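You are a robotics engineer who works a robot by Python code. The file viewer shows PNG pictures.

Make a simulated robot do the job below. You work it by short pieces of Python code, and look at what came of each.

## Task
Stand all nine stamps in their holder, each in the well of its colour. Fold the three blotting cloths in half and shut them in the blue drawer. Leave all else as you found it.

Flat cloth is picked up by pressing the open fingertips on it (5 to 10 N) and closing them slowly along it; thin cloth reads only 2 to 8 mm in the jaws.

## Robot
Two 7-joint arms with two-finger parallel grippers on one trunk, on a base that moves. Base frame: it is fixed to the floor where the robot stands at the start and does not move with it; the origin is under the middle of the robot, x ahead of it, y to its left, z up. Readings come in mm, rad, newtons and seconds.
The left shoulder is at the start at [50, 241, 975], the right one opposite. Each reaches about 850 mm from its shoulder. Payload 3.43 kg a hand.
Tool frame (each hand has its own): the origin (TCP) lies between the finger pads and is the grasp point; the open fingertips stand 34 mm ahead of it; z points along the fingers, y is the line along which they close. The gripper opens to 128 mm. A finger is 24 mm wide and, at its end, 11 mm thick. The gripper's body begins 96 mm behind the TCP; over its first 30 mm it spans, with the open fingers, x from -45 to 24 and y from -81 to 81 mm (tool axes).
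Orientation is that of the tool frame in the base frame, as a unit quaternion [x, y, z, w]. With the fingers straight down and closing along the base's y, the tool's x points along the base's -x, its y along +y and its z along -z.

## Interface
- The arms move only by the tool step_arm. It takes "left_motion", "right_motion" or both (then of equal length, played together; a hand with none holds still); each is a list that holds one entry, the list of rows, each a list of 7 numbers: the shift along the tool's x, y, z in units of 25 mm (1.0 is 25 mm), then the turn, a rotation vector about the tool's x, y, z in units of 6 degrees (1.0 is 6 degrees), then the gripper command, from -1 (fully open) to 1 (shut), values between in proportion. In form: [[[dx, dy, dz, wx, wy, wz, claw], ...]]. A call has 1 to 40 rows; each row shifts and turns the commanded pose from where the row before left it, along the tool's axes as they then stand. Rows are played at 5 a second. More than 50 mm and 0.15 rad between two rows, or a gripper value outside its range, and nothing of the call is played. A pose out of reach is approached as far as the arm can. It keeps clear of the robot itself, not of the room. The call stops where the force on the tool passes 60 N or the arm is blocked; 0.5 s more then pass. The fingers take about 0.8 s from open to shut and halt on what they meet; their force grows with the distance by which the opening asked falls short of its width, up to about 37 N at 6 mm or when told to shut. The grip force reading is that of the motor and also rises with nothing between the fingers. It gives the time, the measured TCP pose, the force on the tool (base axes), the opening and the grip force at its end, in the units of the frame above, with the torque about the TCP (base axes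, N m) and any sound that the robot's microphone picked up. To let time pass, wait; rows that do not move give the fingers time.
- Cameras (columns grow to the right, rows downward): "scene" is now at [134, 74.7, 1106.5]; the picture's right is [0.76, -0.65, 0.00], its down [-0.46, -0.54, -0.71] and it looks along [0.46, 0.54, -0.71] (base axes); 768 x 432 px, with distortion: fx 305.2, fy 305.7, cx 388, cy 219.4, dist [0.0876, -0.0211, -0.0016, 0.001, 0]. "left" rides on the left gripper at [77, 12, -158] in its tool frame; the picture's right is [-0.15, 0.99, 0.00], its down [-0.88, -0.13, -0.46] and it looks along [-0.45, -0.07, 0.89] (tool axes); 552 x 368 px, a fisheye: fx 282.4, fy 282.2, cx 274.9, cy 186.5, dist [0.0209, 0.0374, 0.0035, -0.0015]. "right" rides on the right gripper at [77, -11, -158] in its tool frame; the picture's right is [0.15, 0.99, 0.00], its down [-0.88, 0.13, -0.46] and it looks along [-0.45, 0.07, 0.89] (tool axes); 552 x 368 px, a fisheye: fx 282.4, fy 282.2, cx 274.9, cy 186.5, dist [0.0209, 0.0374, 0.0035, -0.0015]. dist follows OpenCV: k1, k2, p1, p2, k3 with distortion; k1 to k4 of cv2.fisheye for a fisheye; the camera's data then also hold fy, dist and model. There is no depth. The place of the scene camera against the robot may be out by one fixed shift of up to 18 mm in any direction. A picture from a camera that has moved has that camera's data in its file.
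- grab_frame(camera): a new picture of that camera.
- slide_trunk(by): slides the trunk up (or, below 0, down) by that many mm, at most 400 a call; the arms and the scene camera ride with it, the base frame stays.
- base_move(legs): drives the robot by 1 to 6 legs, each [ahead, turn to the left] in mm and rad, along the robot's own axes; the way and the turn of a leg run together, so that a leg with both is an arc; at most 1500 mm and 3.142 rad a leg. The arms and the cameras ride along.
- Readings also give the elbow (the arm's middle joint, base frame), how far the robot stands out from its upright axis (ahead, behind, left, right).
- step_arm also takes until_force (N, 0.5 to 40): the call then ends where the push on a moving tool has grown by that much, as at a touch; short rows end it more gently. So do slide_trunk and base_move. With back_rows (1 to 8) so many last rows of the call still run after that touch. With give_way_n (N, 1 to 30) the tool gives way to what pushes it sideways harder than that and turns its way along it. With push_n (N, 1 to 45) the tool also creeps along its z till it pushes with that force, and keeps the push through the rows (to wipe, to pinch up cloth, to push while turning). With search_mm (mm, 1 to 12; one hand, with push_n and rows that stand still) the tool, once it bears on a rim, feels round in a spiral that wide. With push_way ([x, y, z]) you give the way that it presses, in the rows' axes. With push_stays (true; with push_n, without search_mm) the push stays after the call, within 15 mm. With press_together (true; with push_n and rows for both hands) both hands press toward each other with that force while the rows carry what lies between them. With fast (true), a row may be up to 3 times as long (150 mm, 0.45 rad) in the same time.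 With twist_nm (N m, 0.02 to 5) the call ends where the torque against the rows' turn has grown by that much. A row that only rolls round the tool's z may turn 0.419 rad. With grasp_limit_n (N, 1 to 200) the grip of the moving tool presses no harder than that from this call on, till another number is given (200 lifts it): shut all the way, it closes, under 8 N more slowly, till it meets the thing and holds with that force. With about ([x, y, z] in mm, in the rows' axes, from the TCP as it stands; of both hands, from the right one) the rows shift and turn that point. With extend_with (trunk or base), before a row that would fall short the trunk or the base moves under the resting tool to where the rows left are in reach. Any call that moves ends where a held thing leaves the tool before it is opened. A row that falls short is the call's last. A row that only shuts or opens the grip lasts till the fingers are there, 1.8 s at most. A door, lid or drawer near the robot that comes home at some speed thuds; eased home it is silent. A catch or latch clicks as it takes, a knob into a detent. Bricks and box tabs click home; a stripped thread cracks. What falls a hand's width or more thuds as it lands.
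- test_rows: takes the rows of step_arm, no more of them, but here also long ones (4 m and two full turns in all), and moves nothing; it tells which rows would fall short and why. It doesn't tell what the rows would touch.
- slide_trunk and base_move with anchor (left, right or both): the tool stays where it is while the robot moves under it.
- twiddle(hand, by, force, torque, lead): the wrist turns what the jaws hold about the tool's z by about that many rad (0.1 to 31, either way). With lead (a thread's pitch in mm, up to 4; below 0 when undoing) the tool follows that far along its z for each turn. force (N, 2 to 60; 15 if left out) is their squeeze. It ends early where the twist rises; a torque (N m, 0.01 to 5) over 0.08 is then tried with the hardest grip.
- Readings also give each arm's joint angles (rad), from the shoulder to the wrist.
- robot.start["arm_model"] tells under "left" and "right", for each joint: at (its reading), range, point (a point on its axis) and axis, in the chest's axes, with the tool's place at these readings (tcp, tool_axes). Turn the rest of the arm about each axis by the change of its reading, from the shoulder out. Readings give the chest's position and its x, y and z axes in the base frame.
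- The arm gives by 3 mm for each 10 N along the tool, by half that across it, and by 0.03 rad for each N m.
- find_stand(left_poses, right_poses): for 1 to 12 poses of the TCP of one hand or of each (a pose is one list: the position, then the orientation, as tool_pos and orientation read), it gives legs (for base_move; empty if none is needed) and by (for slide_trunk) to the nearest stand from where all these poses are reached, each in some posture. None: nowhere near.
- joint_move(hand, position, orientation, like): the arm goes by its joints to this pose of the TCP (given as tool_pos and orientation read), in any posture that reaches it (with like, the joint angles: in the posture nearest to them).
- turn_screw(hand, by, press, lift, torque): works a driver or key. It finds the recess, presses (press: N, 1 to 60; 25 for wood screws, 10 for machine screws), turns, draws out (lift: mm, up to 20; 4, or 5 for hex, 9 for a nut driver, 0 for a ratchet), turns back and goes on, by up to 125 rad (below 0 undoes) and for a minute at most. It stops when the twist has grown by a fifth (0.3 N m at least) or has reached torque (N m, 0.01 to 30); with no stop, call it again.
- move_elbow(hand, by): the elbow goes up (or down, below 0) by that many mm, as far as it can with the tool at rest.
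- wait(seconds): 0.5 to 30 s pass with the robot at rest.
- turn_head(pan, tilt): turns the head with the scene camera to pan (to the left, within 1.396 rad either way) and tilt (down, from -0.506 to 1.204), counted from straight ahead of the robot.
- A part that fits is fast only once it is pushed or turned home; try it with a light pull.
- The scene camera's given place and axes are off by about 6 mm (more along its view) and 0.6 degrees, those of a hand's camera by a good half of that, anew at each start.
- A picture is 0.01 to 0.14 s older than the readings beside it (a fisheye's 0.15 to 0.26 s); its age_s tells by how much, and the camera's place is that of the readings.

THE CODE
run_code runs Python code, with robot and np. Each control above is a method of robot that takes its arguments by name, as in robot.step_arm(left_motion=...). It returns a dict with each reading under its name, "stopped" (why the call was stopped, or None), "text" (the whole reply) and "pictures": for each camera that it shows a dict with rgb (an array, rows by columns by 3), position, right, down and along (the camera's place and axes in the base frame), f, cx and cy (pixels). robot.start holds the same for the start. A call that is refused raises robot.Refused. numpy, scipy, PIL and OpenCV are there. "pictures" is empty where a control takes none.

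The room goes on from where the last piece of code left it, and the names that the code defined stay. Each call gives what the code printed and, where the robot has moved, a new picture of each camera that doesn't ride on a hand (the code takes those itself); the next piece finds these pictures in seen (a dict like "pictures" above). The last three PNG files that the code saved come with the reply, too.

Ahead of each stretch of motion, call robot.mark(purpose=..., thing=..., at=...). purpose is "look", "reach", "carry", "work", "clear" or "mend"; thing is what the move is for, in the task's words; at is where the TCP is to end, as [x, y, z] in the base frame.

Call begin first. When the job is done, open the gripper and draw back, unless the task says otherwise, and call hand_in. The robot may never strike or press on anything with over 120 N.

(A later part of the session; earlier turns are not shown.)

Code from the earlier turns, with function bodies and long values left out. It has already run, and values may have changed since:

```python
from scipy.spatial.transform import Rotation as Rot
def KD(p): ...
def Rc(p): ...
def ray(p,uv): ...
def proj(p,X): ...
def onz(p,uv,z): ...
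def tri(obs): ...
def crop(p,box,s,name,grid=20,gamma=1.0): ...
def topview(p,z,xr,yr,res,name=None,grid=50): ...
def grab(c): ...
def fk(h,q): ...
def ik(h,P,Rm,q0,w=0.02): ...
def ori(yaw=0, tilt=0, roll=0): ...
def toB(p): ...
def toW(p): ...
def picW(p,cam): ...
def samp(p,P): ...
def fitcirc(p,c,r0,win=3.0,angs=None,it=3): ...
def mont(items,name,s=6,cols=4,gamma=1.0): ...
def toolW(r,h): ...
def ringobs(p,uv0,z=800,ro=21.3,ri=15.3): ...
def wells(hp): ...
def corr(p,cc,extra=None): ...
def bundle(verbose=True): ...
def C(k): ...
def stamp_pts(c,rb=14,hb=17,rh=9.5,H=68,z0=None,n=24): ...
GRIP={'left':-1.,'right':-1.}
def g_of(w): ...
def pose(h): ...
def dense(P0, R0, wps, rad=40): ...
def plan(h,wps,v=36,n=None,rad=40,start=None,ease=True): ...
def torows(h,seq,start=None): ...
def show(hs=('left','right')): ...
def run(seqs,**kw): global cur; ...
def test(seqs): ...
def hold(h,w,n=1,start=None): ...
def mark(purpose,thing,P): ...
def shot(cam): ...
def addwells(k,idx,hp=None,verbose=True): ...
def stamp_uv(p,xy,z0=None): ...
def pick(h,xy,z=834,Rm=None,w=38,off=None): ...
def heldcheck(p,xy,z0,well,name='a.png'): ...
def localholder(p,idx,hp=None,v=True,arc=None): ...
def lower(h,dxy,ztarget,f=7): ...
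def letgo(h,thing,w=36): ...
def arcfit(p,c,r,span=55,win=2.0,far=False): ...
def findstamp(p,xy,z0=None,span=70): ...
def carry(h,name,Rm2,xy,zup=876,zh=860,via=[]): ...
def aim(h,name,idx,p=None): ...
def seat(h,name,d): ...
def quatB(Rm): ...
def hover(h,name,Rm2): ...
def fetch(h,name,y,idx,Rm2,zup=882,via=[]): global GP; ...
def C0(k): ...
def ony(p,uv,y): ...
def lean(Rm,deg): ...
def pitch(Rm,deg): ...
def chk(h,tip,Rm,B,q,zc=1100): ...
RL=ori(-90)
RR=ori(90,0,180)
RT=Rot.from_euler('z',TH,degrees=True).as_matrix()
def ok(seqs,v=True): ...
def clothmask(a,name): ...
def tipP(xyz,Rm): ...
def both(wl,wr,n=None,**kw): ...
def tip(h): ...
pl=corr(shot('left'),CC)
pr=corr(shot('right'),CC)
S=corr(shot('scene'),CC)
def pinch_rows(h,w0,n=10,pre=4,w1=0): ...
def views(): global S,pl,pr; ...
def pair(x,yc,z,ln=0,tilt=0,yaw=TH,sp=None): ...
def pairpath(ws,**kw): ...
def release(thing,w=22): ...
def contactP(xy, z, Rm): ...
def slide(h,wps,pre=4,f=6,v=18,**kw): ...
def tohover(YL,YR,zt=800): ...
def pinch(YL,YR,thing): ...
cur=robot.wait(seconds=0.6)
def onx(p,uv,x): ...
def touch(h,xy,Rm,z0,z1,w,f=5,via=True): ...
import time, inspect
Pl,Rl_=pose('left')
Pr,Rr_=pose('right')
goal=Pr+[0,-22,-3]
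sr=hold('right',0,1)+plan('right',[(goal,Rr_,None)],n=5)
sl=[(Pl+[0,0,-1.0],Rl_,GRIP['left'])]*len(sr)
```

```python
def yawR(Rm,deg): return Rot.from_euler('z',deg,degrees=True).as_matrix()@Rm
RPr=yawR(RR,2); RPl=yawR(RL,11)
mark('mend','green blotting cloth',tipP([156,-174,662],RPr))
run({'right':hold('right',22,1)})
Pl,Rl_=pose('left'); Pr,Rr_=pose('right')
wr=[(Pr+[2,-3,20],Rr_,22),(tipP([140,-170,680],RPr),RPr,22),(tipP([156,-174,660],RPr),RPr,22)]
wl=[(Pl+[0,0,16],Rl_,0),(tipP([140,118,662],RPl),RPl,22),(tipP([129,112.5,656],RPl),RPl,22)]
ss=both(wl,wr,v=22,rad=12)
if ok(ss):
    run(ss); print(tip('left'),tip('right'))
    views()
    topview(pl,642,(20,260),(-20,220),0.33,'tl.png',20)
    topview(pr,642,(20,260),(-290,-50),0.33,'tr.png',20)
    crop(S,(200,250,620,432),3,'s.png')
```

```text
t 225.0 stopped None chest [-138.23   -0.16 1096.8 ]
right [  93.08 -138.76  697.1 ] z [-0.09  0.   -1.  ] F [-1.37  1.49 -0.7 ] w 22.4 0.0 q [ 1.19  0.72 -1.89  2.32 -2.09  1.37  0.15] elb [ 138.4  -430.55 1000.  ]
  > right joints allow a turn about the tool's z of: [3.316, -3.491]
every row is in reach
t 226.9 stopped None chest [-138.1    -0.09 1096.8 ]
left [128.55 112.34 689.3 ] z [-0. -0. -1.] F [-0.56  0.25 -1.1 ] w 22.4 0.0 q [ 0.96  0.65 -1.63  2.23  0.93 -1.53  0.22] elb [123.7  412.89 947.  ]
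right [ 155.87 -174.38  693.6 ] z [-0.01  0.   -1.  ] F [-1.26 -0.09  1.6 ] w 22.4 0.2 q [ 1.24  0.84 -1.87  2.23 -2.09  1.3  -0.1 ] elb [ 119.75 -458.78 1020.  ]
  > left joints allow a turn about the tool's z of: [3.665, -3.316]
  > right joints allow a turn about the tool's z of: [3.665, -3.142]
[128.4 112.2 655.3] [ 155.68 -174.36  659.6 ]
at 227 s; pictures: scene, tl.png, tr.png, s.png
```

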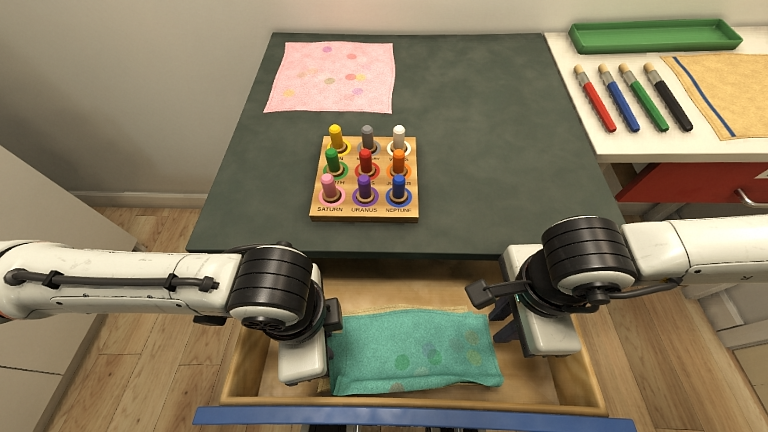

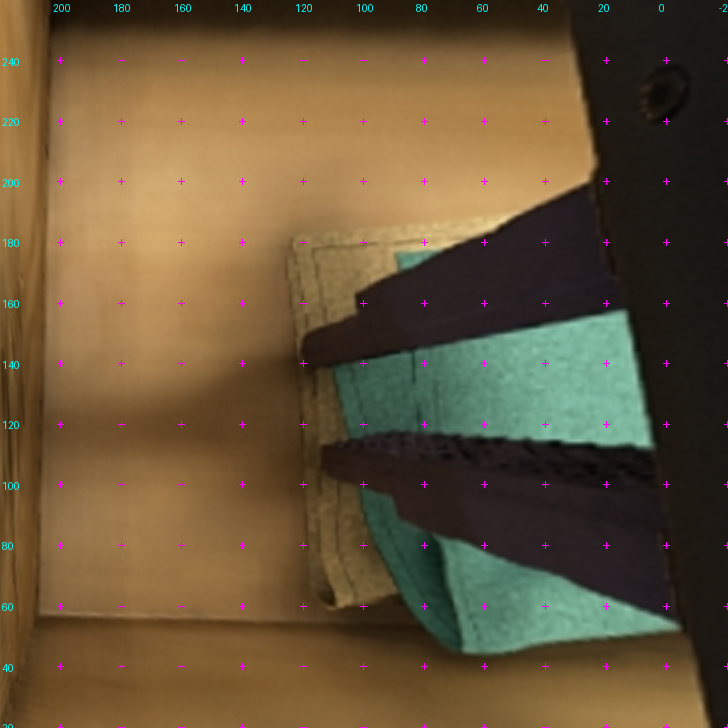

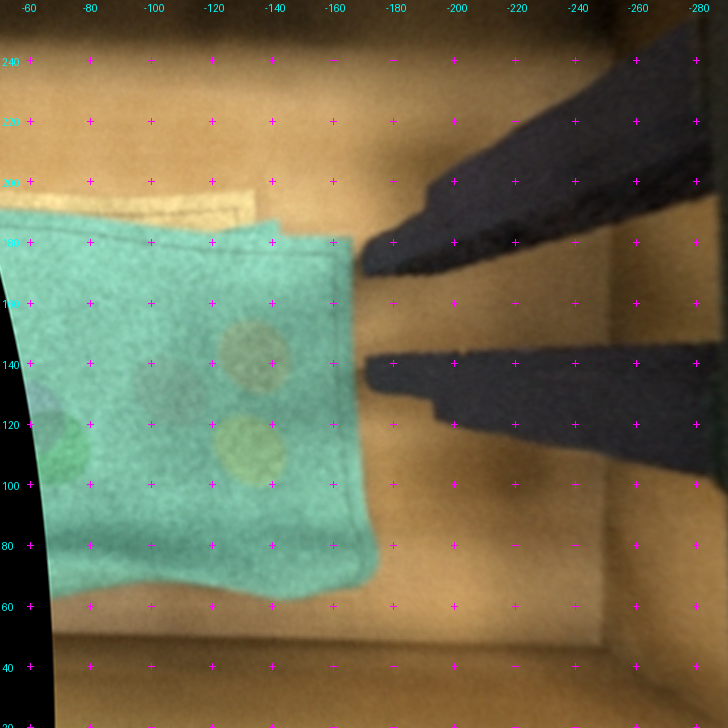

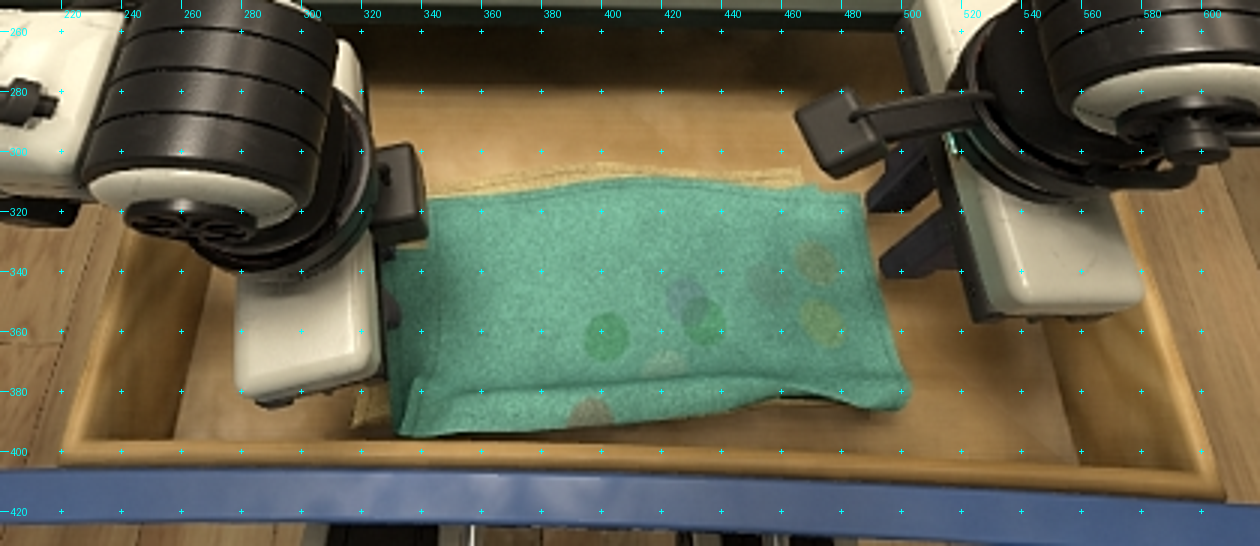

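```python
from PIL import Image, ImageDraw
def overlay(h,p,name,box,s=5,zs=(None,642)):
    P,Rm=pose(h); w=cur[h+'_opening'] if (h+'_opening') in cur else 22.4
    im=Image.fromarray(p['rgb']).crop(box).resize(((box[2]-box[0])*s,(box[3]-box[1])*s),Image.BICUBIC)
    a=np.array(im).astype(float); a=(255*(a/255)**0.6).astype(np.uint8); im=Image.fromarray(a); d=ImageDraw.Draw(im)
    for z,col in zip(zs,((255,255,0),(255,0,0))):
        for sg in(1,-1):
            c=np.array([P+Rm@[x,sg*y,34] for x,y in((12,w/2),(12,w/2+11),(-12,w/2+11),(-12,w/2),(12,w/2))])
            if z: c[:,2]=z
            uv=(proj(p,c)-box[:2]+0.5)*s; d.line([tuple(q) for q in uv],fill=col)
    im.save(name)
print([k for k in cur.keys()][:40])
overlay('left',pl,'a.png',(180,100,340,230)); overlay('right',pr,'b.png',(210,100,370,230))
```

```text
['stopped', 'text', 'clock', 'left_tool_pos', 'left_orientation', 'left_contact_force', 'left_wrist_torque', 'left_width', 'left_gripper_force', 'left_joint angles', 'left_elbow', 'right_tool_pos', 'right_orientation', 'right_contact_force', 'right_wrist_torque', 'right_width', 'right_gripper_force', 'right_joint angles', 'right_elbow', "left joints allow a turn about the tool's z of", "right joints allow a turn about the tool's z of", 'trunk travel left (down, up)', 'robot x, y, heading', 'stands out', 'chest position', 'chest axes', 'head pan, tilt', 'pictures']
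at 227 s; pictures: a.png, b.png
```

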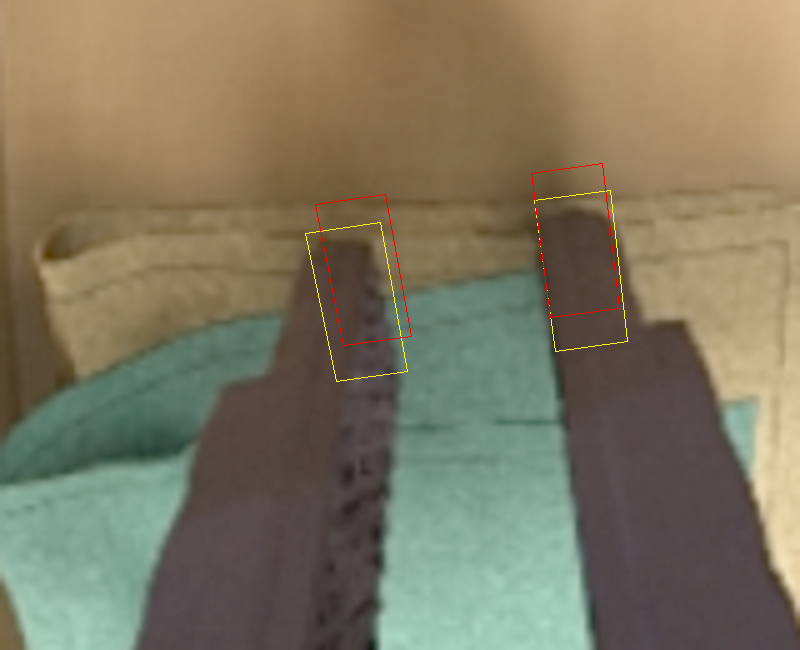

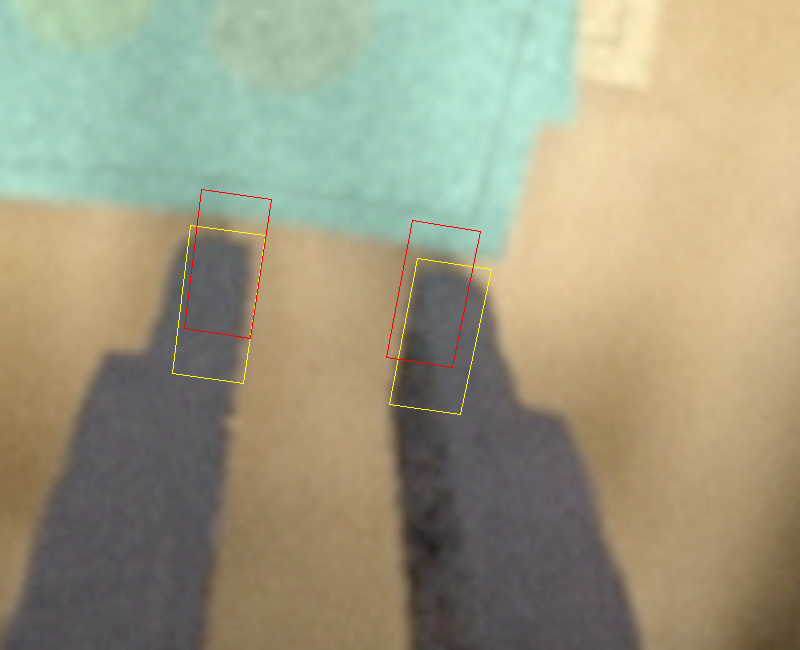

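```python
mark('mend','green blotting cloth',tipP([155.5,-170.5,641],RPr))
ss=both([(tipP([128.6,112.2,646],RPl),RPl,22)],[(tipP([155.5,-170.5,650],RPr),RPr,22),(tipP([155.5,-170.5,642.5],RPr),RPr,22)],n=3,rad=4)
run(ss); print(tip('left'),tip('right'))
P,Rm=pose('right')
run({'right':[(P,Rm,GRIP['right'])]*5},push_n=8,push_stays=True); print(tip('left'),tip('right'))
views()
topview(pl,642,(20,260),(-20,220),0.33,'tl.png',20)
topview(pr,642,(20,260),(-290,-50),0.33,'tr.png',20)
```

```text
t 228.0 stopped None chest [-138.1    -0.09 1096.8 ]
left [128.72 112.19 679.7 ] z [ 0.  0. -1.] F [-1.28  0.64 -0.3 ] w 22.4 0.1 q [ 0.94  0.64 -1.64  2.21  0.9  -1.52  0.23] elb [122.23 411.2  943.  ]
right [ 156.26 -170.87  676.7 ] z [ 0. -0. -1.] F [-0.69  1.31  1.1 ] w 22.4 0.0 q [ 1.21  0.81 -1.89  2.2  -2.14  1.28 -0.1 ] elb [ 121.25 -452.97 1010.  ]
  > left joints allow a turn about the tool's z of: [3.665, -3.316]
  > right joints allow a turn about the tool's z of: [3.84, -3.142]
[128.77 112.34 645.7 ] [ 156.35 -170.88  642.7 ]
t 229.2 stopped None chest [-138.3    -0.04 1096.8 ]
right [ 156.48 -170.82  675.6 ] z [ 0. -0. -1.] F [-1.19 -0.21  6.1 ] w 22.4 0.1 q [ 1.2   0.81 -1.89  2.19 -2.14  1.27 -0.1 ] elb [ 121.25 -452.97 1010.  ]
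  > right joints allow a turn about the tool's z of: [4.014, -3.142]
[128.55 112.19 645.6 ] [ 156.57 -170.83  641.6 ]
at 229 s; pictures: scene, tl.png, tr.png
```

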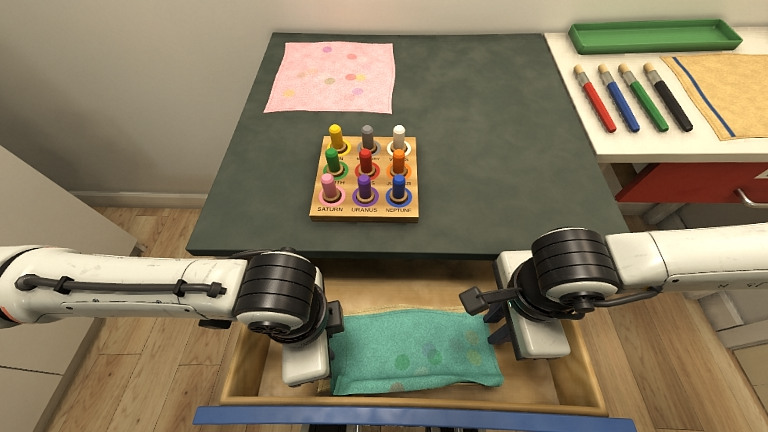

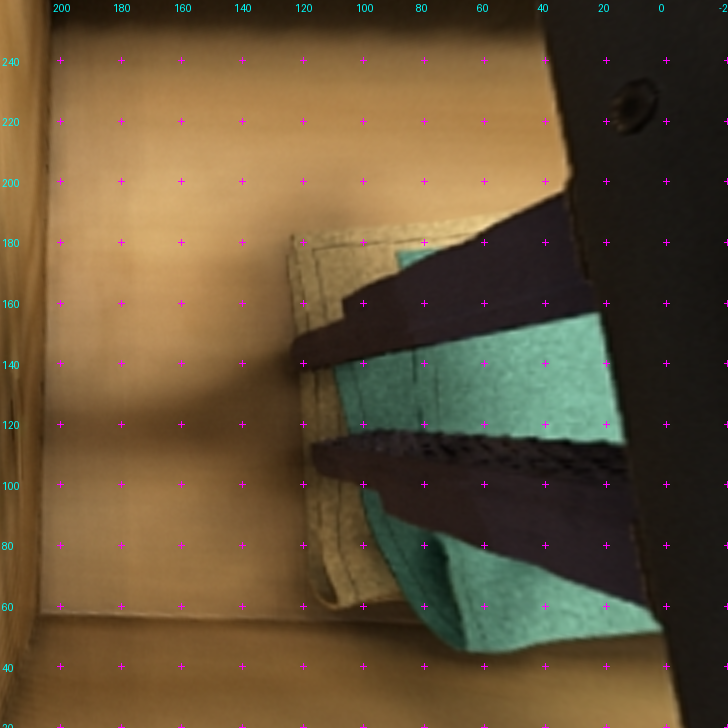

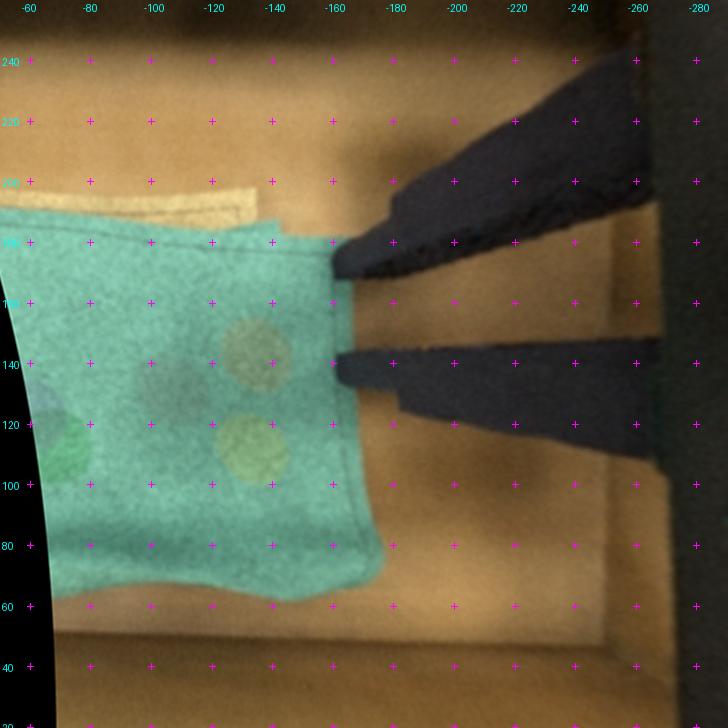

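```python
P,Rm=pose('left')
def rotabout(P,Rm,c,deg):
    Rz=Rot.from_euler('z',deg,degrees=True).as_matrix(); c=np.r_[c,P[2]]
    return c+Rz@(P-c),Rz@Rm
wps=[(*rotabout(P,Rm,(55,-90),a),None) for a in(-3.8,-7.8)]
mark('mend','green blotting cloth',wps[-1][0])
slide('left',wps,pre=5,f=6,v=6,rad=5); print(tip('left'),tip('right'))
views()
topview(pl,642,(20,260),(-20,220),0.33,'tl.png',20)
topview(pr,642,(20,260),(-290,-50),0.33,'tr.png',20)
crop(S,(200,250,620,432),3,'s.png')
```

```text
t 232.2 stopped None chest [-138.61   -0.06 1096.8 ]
left [154.65 100.23 677.4 ] z [ 0.  0. -1.] F [-2.49  0.75  6.5 ] w 22.4 0.0 q [ 0.99  0.59 -1.64  2.11  0.95 -1.5   0.05] elb [135.23 397.52 948.  ]
  > left joints allow a turn about the tool's z of: [3.491, -3.665]
[154.66 100.33 643.4 ] [ 156.57 -170.83  641.6 ]
at 232 s; pictures: scene, tl.png, tr.png, s.png
```

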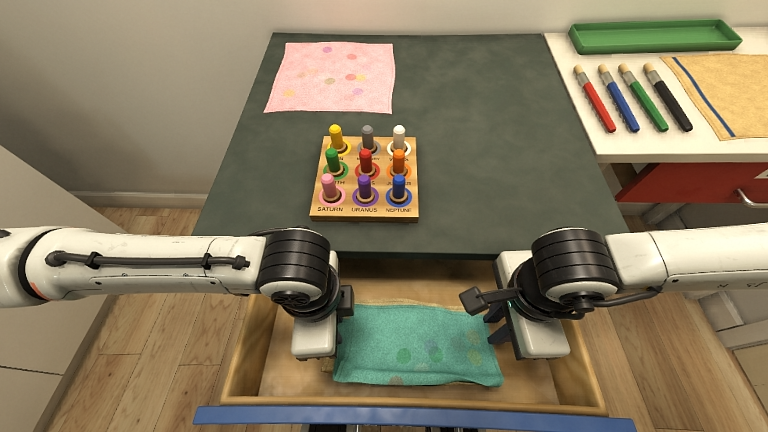

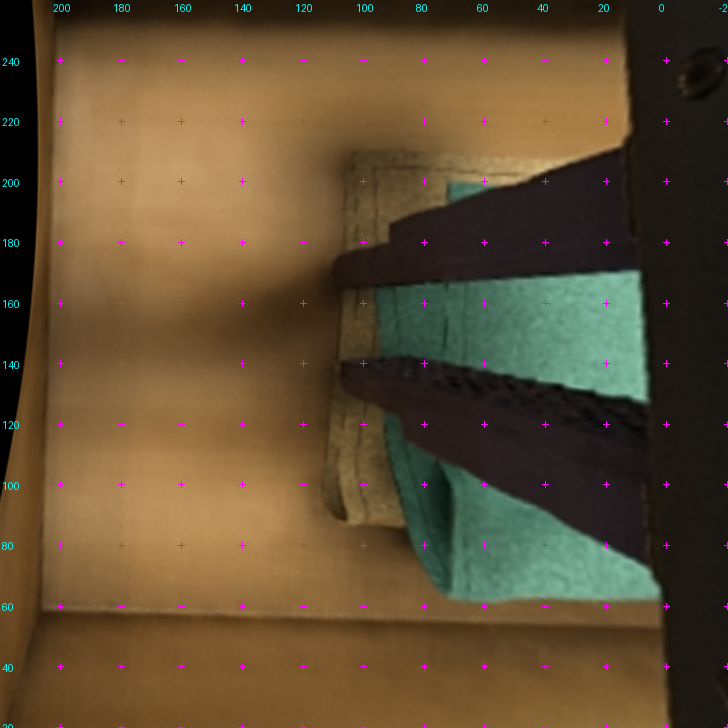

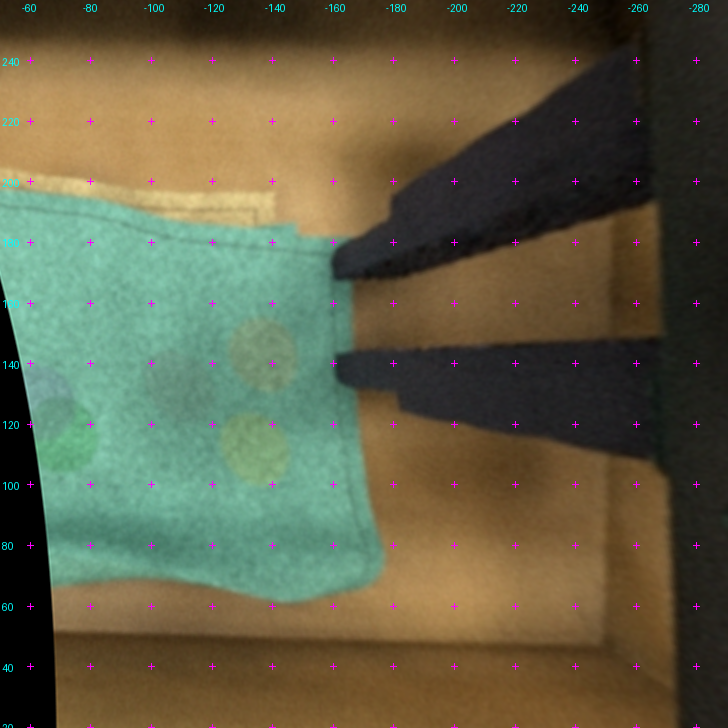

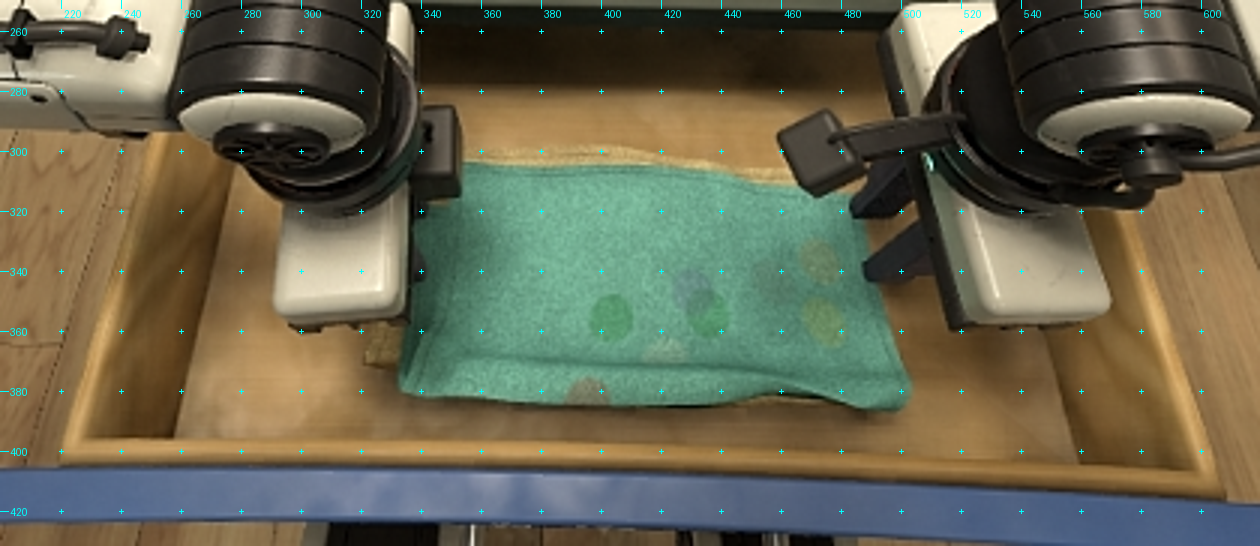

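```python
crop(pl,(60,40,460,300),3,'a.png',grid=40)
crop(pr,(60,0,460,260),3,'b.png',grid=40)
topview(S,644,(30,240),(-220,140),0.3,'c.png',20)
print(pl['position'],pr['position'],S['position'])
```

```text
[161.   174.84 836.65] [141.27 -92.02 835.33] [  28.34    7.14 1194.9 ]
at 232 s; pictures: a.png, b.png, c.png
```

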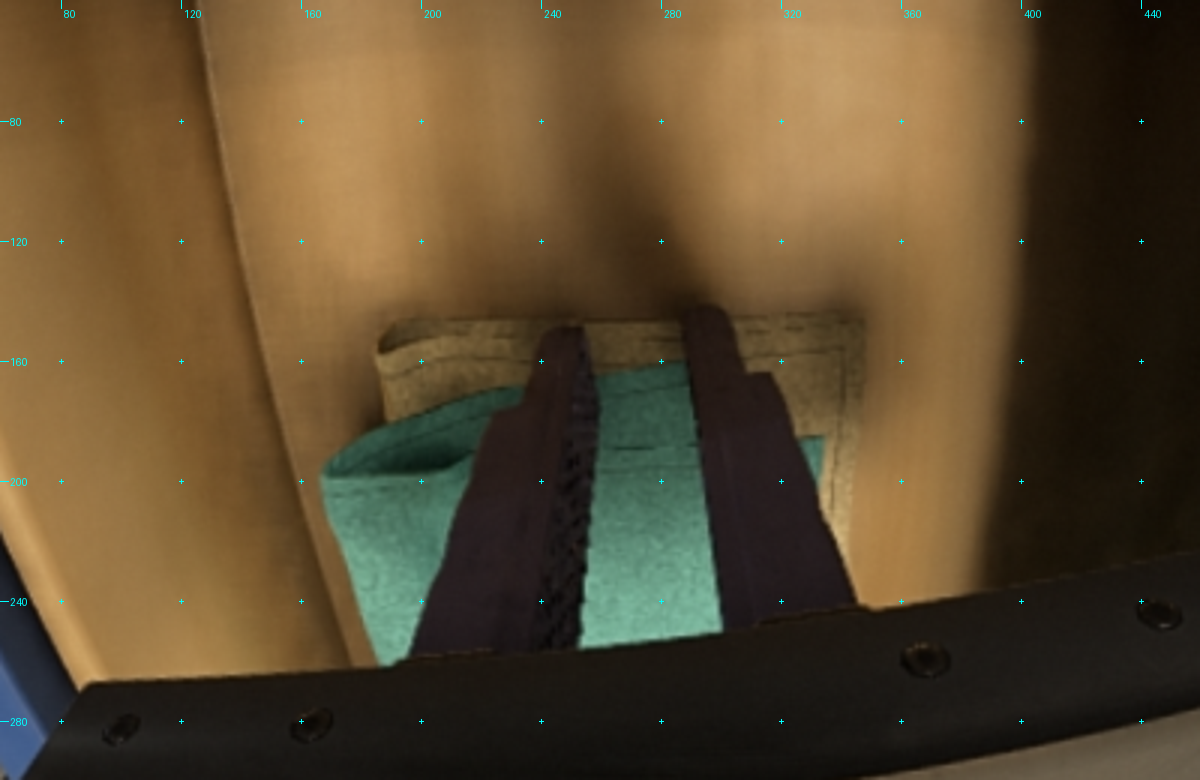

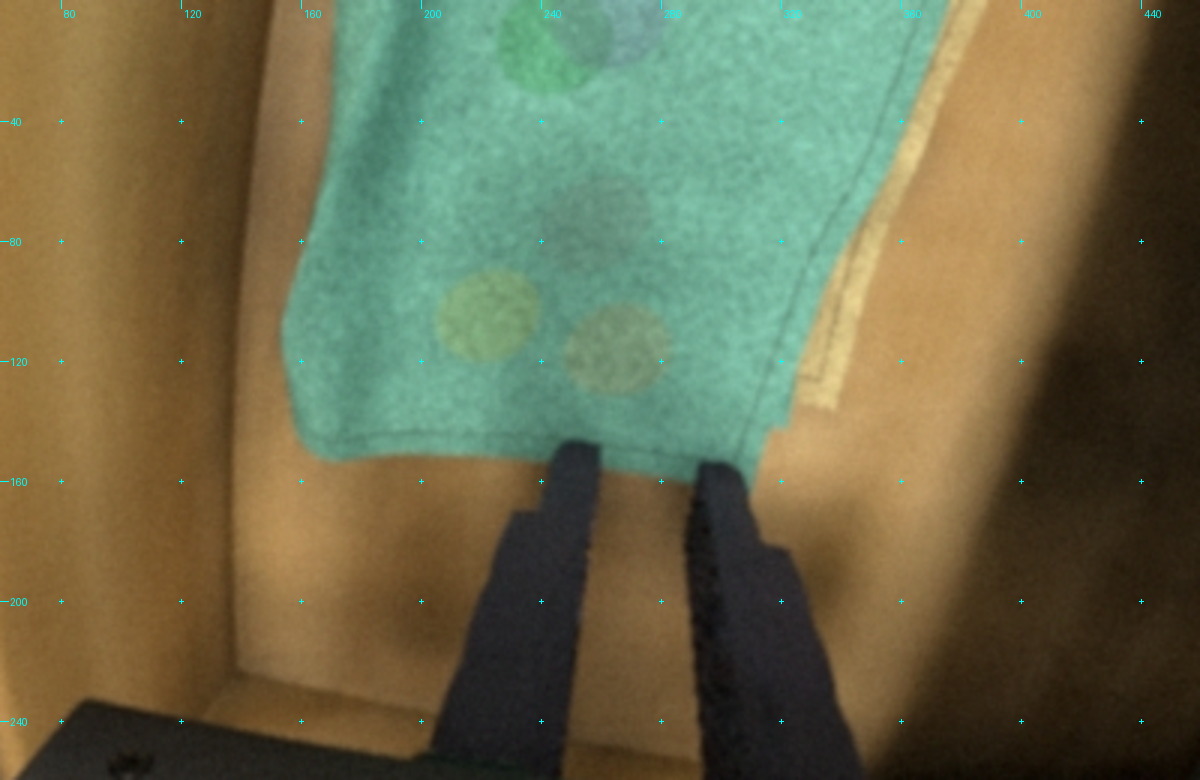

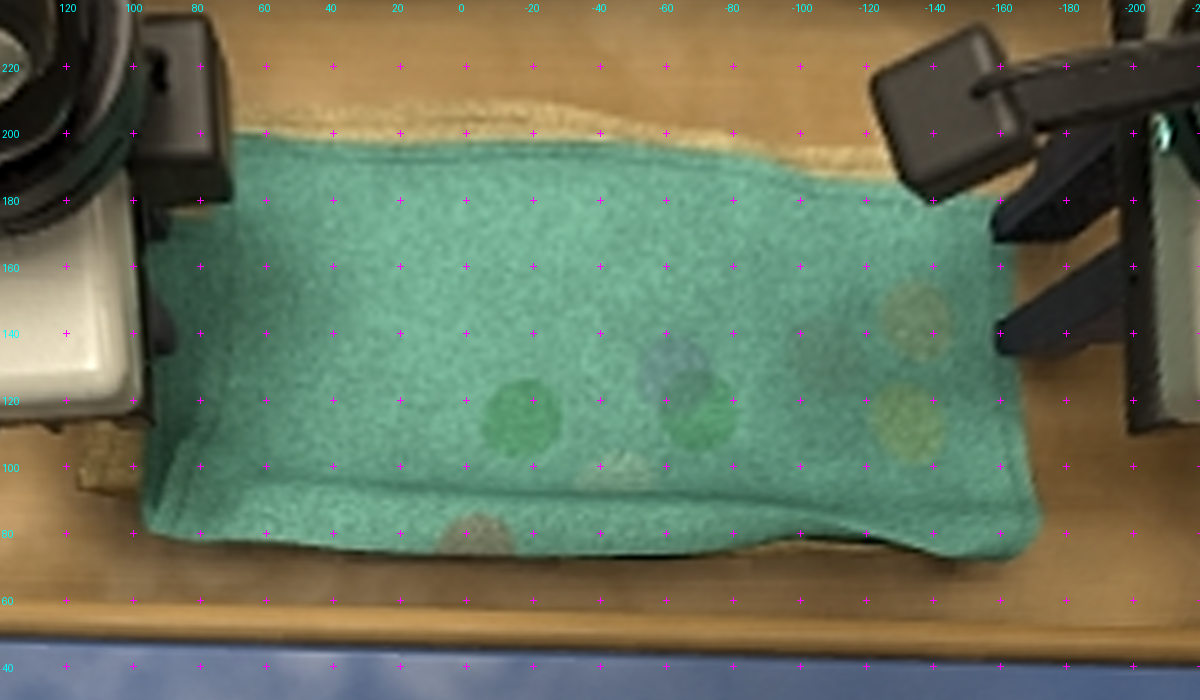

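```python
print(cur['left_wrist_torque'],cur['left_contact_force'])
A=np.array([167,91.])
def spread(d,psi,z,tl=-1.2):
    Rm=yawR(pitch(RL,tl),psi); c=A-d/2*np.array([np.cos(np.radians(psi)),np.sin(np.radians(psi))])
    return (tipP([*c,z],Rm),Rm,d-11)
w=spread(50,13,654)
mark('mend','green blotting cloth',w[0])
P,Rm=pose('left')
run({'left':plan('left',[(P+[0,1,14],Rm,22),(w[0]+[0,0,6],w[1],w[2]),w],n=5,rad=6)}); print(tip('left'))
views()
topview(pl,645,(40,240),(0,200),0.28,'tl.png',20)
def overlay(h,p,name,box,s=5,zs=(None,644)):
    P,Rm=pose(h); w=cur[h+'_width']
    im=Image.fromarray(p['rgb']).crop(box).resize(((box[2]-box[0])*s,(box[3]-box[1])*s),Image.BICUBIC)
    a=np.array(im).astype(float); a=(255*(a/255)**0.7).astype(np.uint8); im=Image.fromarray(a); d=ImageDraw.Draw(im)
    for z,col in zip(zs,((255,255,0),(255,0,0))):
        for sg in(1,-1):
            c=np.array([P+Rm@[x,sg*y,34] for x,y in((12,w/2),(12,w/2+11),(-12,w/2+11),(-12,w/2),(12,w/2))])
            if z: c[:,2]=z
            uv=(proj(p,c)-box[:2]+0.5)*s; d.line([tuple(q) for q in uv],fill=col)
    im.save(name)
overlay('left',pl,'a.png',(160,100,360,230))
```

```text
[0.19, -0.15, -0.08] [-2.6, 0.1, 6.5]
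t 233.6 stopped None chest [-138.39   -0.02 1096.8 ]
left [143.89  85.35 685.7 ] z [-0.02 -0.   -1.  ] F [0.05 0.19 0.9 ] w 38.5 0.1 q [ 0.96  0.55 -1.6   2.12  0.96 -1.55  0.24] elb [136.6  386.84 939.  ]
  > left joints allow a turn about the tool's z of: [3.665, -3.316]
[143.27  85.22 651.71]
at 234 s; pictures: scene, tl.png, a.png
```

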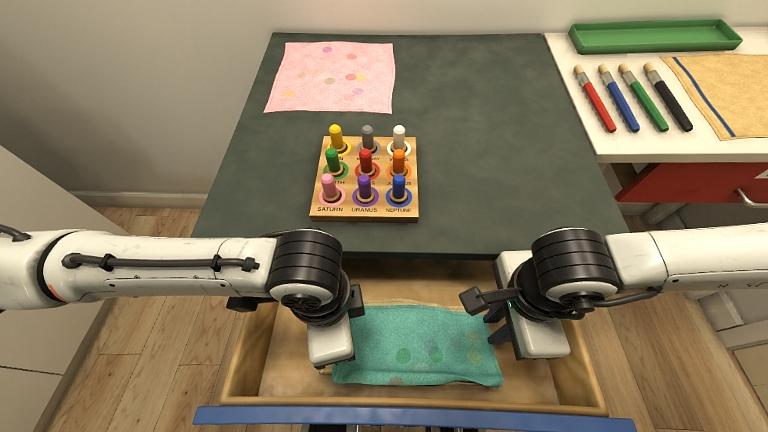

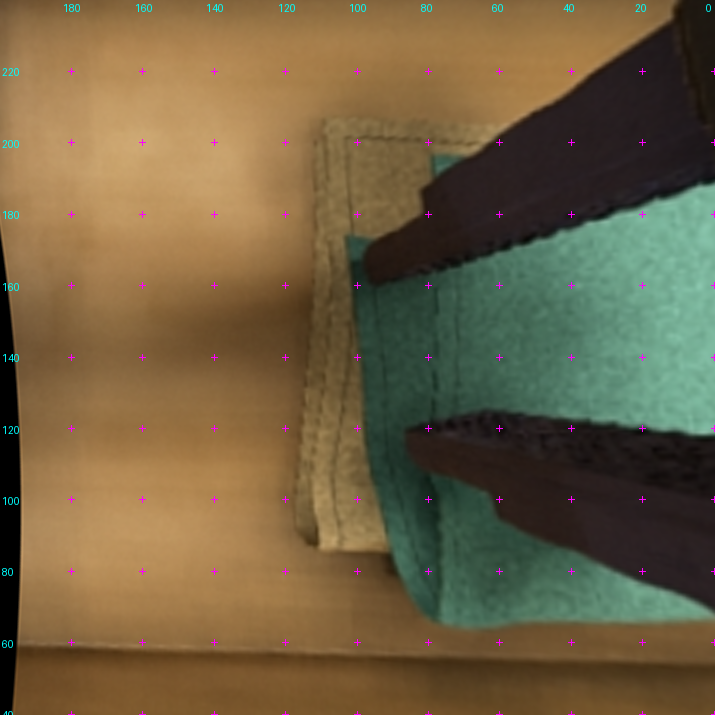

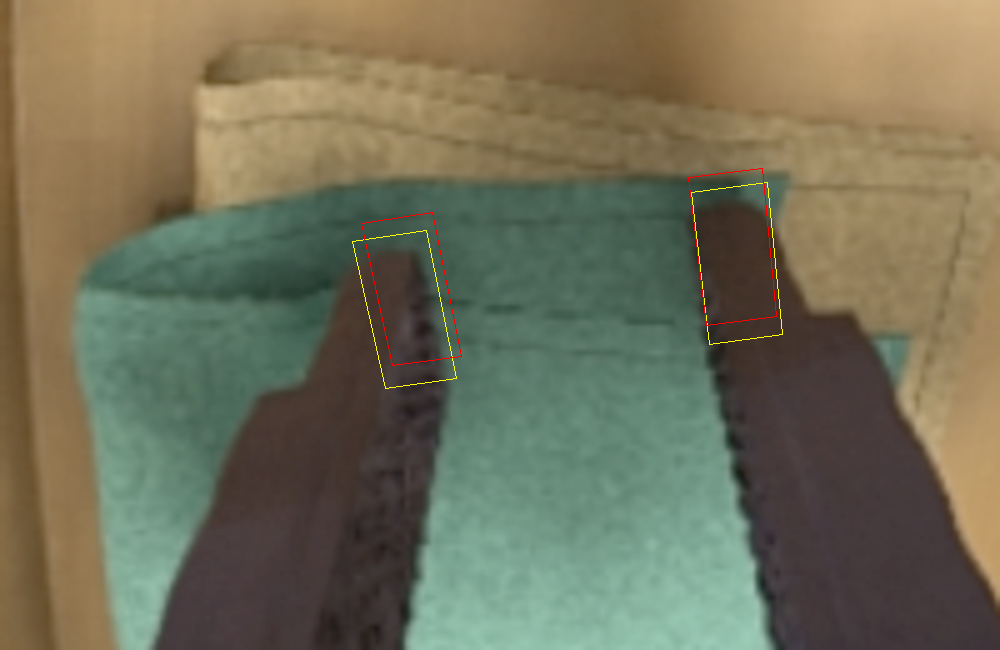

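```python
A=np.array([166,94.5])
w0=spread(50,13,645)
mark('mend','green blotting cloth',spread(72,9.5,644)[0])
run({'left':plan('left',[(w0[0]+[0,0,4],w0[1],w0[2]),w0],n=2,rad=2)}); print(tip('left'))
P,Rm=pose('left'); z=tip('left')[2]
def row(w): return (w[0],w[1],g_of(w[2]))
seq=[(P,Rm,GRIP['left'])]*5+[row(spread(d,p,z)) for d,p in zip(np.linspace(50,72,7)[1:],np.linspace(13,9.5,7)[1:])]
seq+=[seq[-1]]*2
run({'left':seq},push_n=9); print(tip('left'),cur['left_wrist_torque'])
views()
topview(pl,645,(40,240),(0,200),0.28,'tl.png',20)
topview(pr,642,(20,260),(-290,-50),0.33,'tr.png',20)
crop(S,(200,250,620,432),3,'s.png')
```

```text
t 234.5 stopped None chest [-138.39   -0.02 1096.9 ]
left [142.37  89.46 678.9 ] z [-0.02 -0.01 -1.  ] F [-0.59 -0.67  1.9 ] w 38.5 0.1 q [ 0.94  0.57 -1.61  2.12  0.94 -1.53  0.24] elb [132.26 390.02 937.  ]
  > left joints allow a turn about the tool's z of: [3.665, -3.316]
[141.75  89.23 644.91]
t 237.4 stopped None chest [-138.61   -0.06 1096.9 ]
left [132.83  88.1  677.4 ] z [-0.01  0.   -1.  ] F [2.33 0.64 9.1 ] w 60.5 0.1 q [ 0.94  0.56 -1.63  2.14  0.92 -1.54  0.21] elb [132.73 387.84 935.  ]
  > left joints allow a turn about the tool's z of: [3.665, -3.316]
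[132.45  88.12 643.4 ] [0.17, -0.08, -0.19]
at 238 s; pictures: scene, tl.png, tr.png, s.png
```

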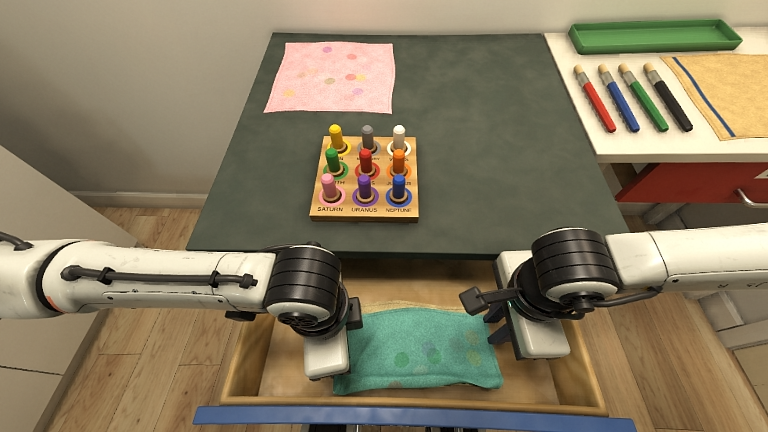

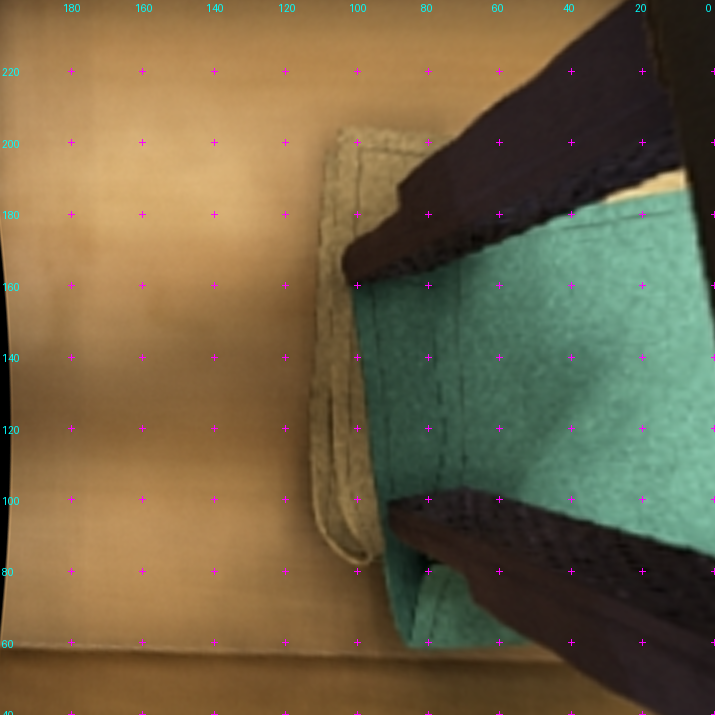

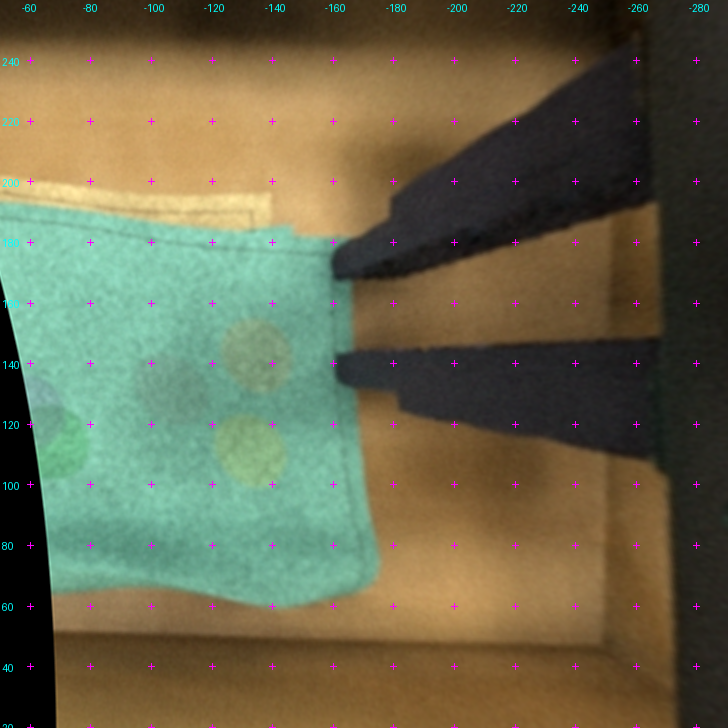

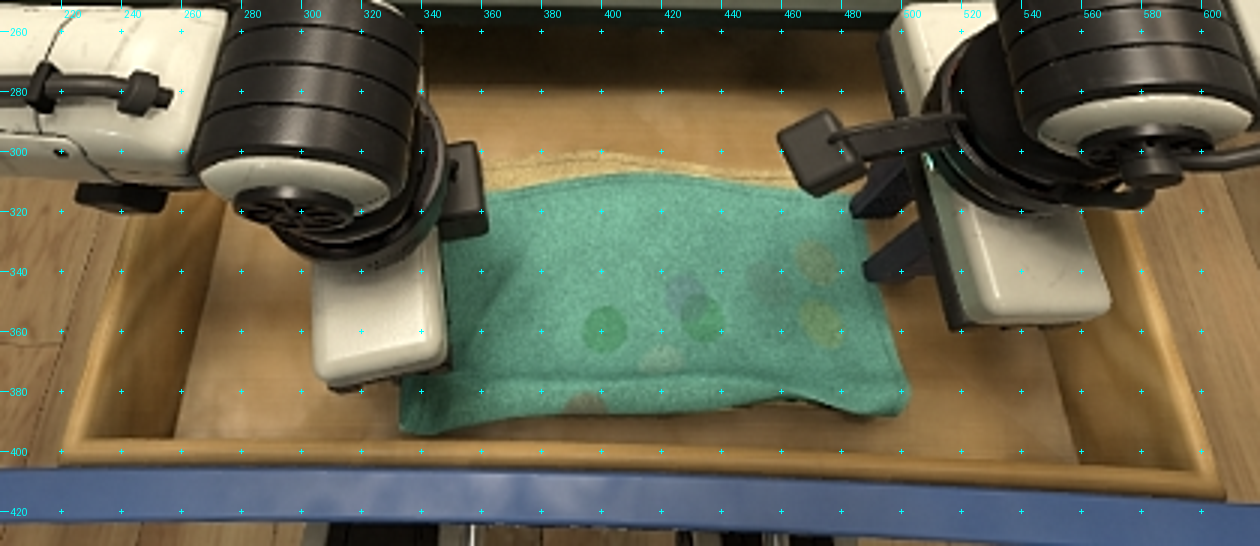

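```python
def reach(h,P,Rm):
    t=robot.test_rows(**{h+'_motion':[torows(h,[(pose(h)[0]+[0,0,230],pose(h)[1],0),(P+[-200,-80,100],Rm,0),(P,Rm,0)])]})['text']
    return t
for xy in((597,70),(620,75),(640,80),(660,80)):
    out=[]
    for hd,tl in((20,42),(20,50),(20,58),(30,50),(30,58),(10,50)):
        Rm=ori(hd,tl,180); t=reach('right',contactP(xy,782,Rm),Rm)
        out.append('ok' if 'every row is in reach' in t else t[:70])
    print(xy,out)
print(RR,RL,RT,sep='\n'); print(ori(20,42,180))
print(cur['trunk travel left (down, up)'])
```

```text
(597, 70) ['ok', 'ok', 'ok', 'ok', 'ok', 'ok']
(620, 75) ['ok', 'ok', 'ok', 'ok', 'ok', 'ok']
(640, 80) ['right hand would fall short: row 3 (row 3: the arm is stretched; short', 'ok', 'ok', 'ok', 'ok', 'right hand would fall short: row 3 (row 3: the arm is stretched; short']
(660, 80) ['right hand would fall short: row 3 (row 3: the arm is stretched; short', 'right hand would fall short: row 3 (row 3: the arm is stretched; short', 'right hand would fall short: row 3 (row 3: the arm is stretched; short', 'right hand would fall short: row 3 (row 3: the arm is stretched; short', 'right hand would fall short: row 3 (row 3: the arm is stretched; short', 'right hand would fall short: row 3 (row 3: the arm would meet the robo']
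[[ 0.  1.  0.]
 [ 1. -0.  0.]
 [ 0.  0. -1.]]
[[-0.  1.  0.]
 [ 1.  0.  0.]
 [ 0.  0. -1.]]
[[ 1.    0.03  0.  ]
 [-0.03  1.   -0.  ]
 [-0.    0.    1.  ]]
[[ 0.7   0.34  0.63]
 [ 0.25 -0.94  0.23]
 [ 0.67  0.   -0.74]]
[-268.0, 133.0]
at 238 s; pictures: scene
```

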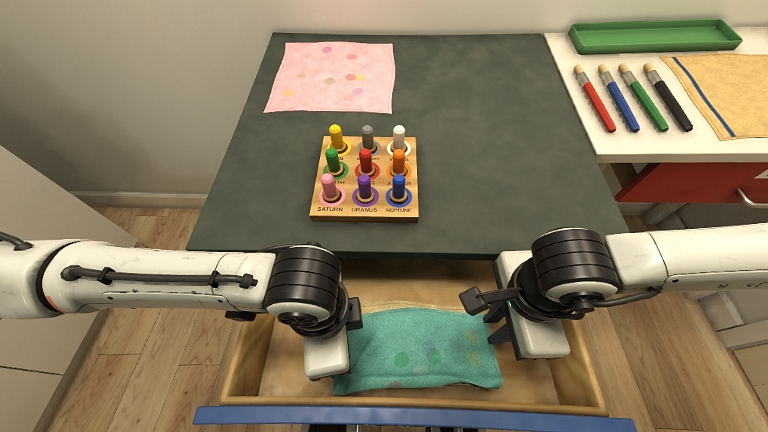

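```python
RP=ori(25,50,180); CP=np.array([630,78.])
Pl,Rl_=pose('left'); Pr,Rr_=pose('right')
wr=[(Pr+[-2,0,60],Rr_,30),(Pr+[5,0,190],Rr_,60),(np.array([400,-150,900.]),ori(50,25,180),100),(contactP(CP-[25,25],830,RP),RP,110),(contactP(CP,792,RP),RP,110)]
sr=plan('right',wr,v=36,rad=45)
wl=[(Pl+[0,0,50],Rl_,60),(tipP([165,125,830],RL),RL,42)]
sl=plan('left',wl,v=26,rad=25); sl+= [sl[-1]]*(len(sr)-len(sl))
ss={'left':sl,'right':sr}; print(len(sr))
if ok(ss):
    mark('reach','pink blotting cloth',sr[-1][0])
    run(ss); print(tip('left'),tip('right'))
    views()
    topview(S,644,(30,240),(-220,140),0.3,'c.png',20)
    topview(pl,644,(20,260),(-120,220),0.33,'tl.png',20)
    topview(pr,778,(500,850),(-80,300),0.45,'tr.png',50)
```

```text
24
every row is in reach
t 242.7 stopped None chest [-138.13   -0.19 1094.8 ]
left [165.33 126.4  859.7 ] z [-0.01 -0.01 -1.  ] F [-2.56 -2.33 -1.4 ] w 41.6 0.1 q [ 1.35  0.69 -1.35  2.32  1.51 -1.74  0.03] elb [ 158.47  423.54 1045.  ]
right [612.75  68.45 820.5 ] z [ 0.69  0.33 -0.64] F [-1.23  0.42 -2.2 ] w 108.5 0.1 q [ 1.32 -0.13 -1.47  0.55 -2.16  0.59  0.45] elb [ 207.   -180.76 1020.  ]
  > left joints allow a turn about the tool's z of: [2.967, -2.967]
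  > right joints allow a turn about the tool's z of: [2.793, -3.491]
[164.97 126.2  825.7 ] [636.39  79.6  798.76]
at 243 s; pictures: scene, c.png, tl.png, tr.png
```

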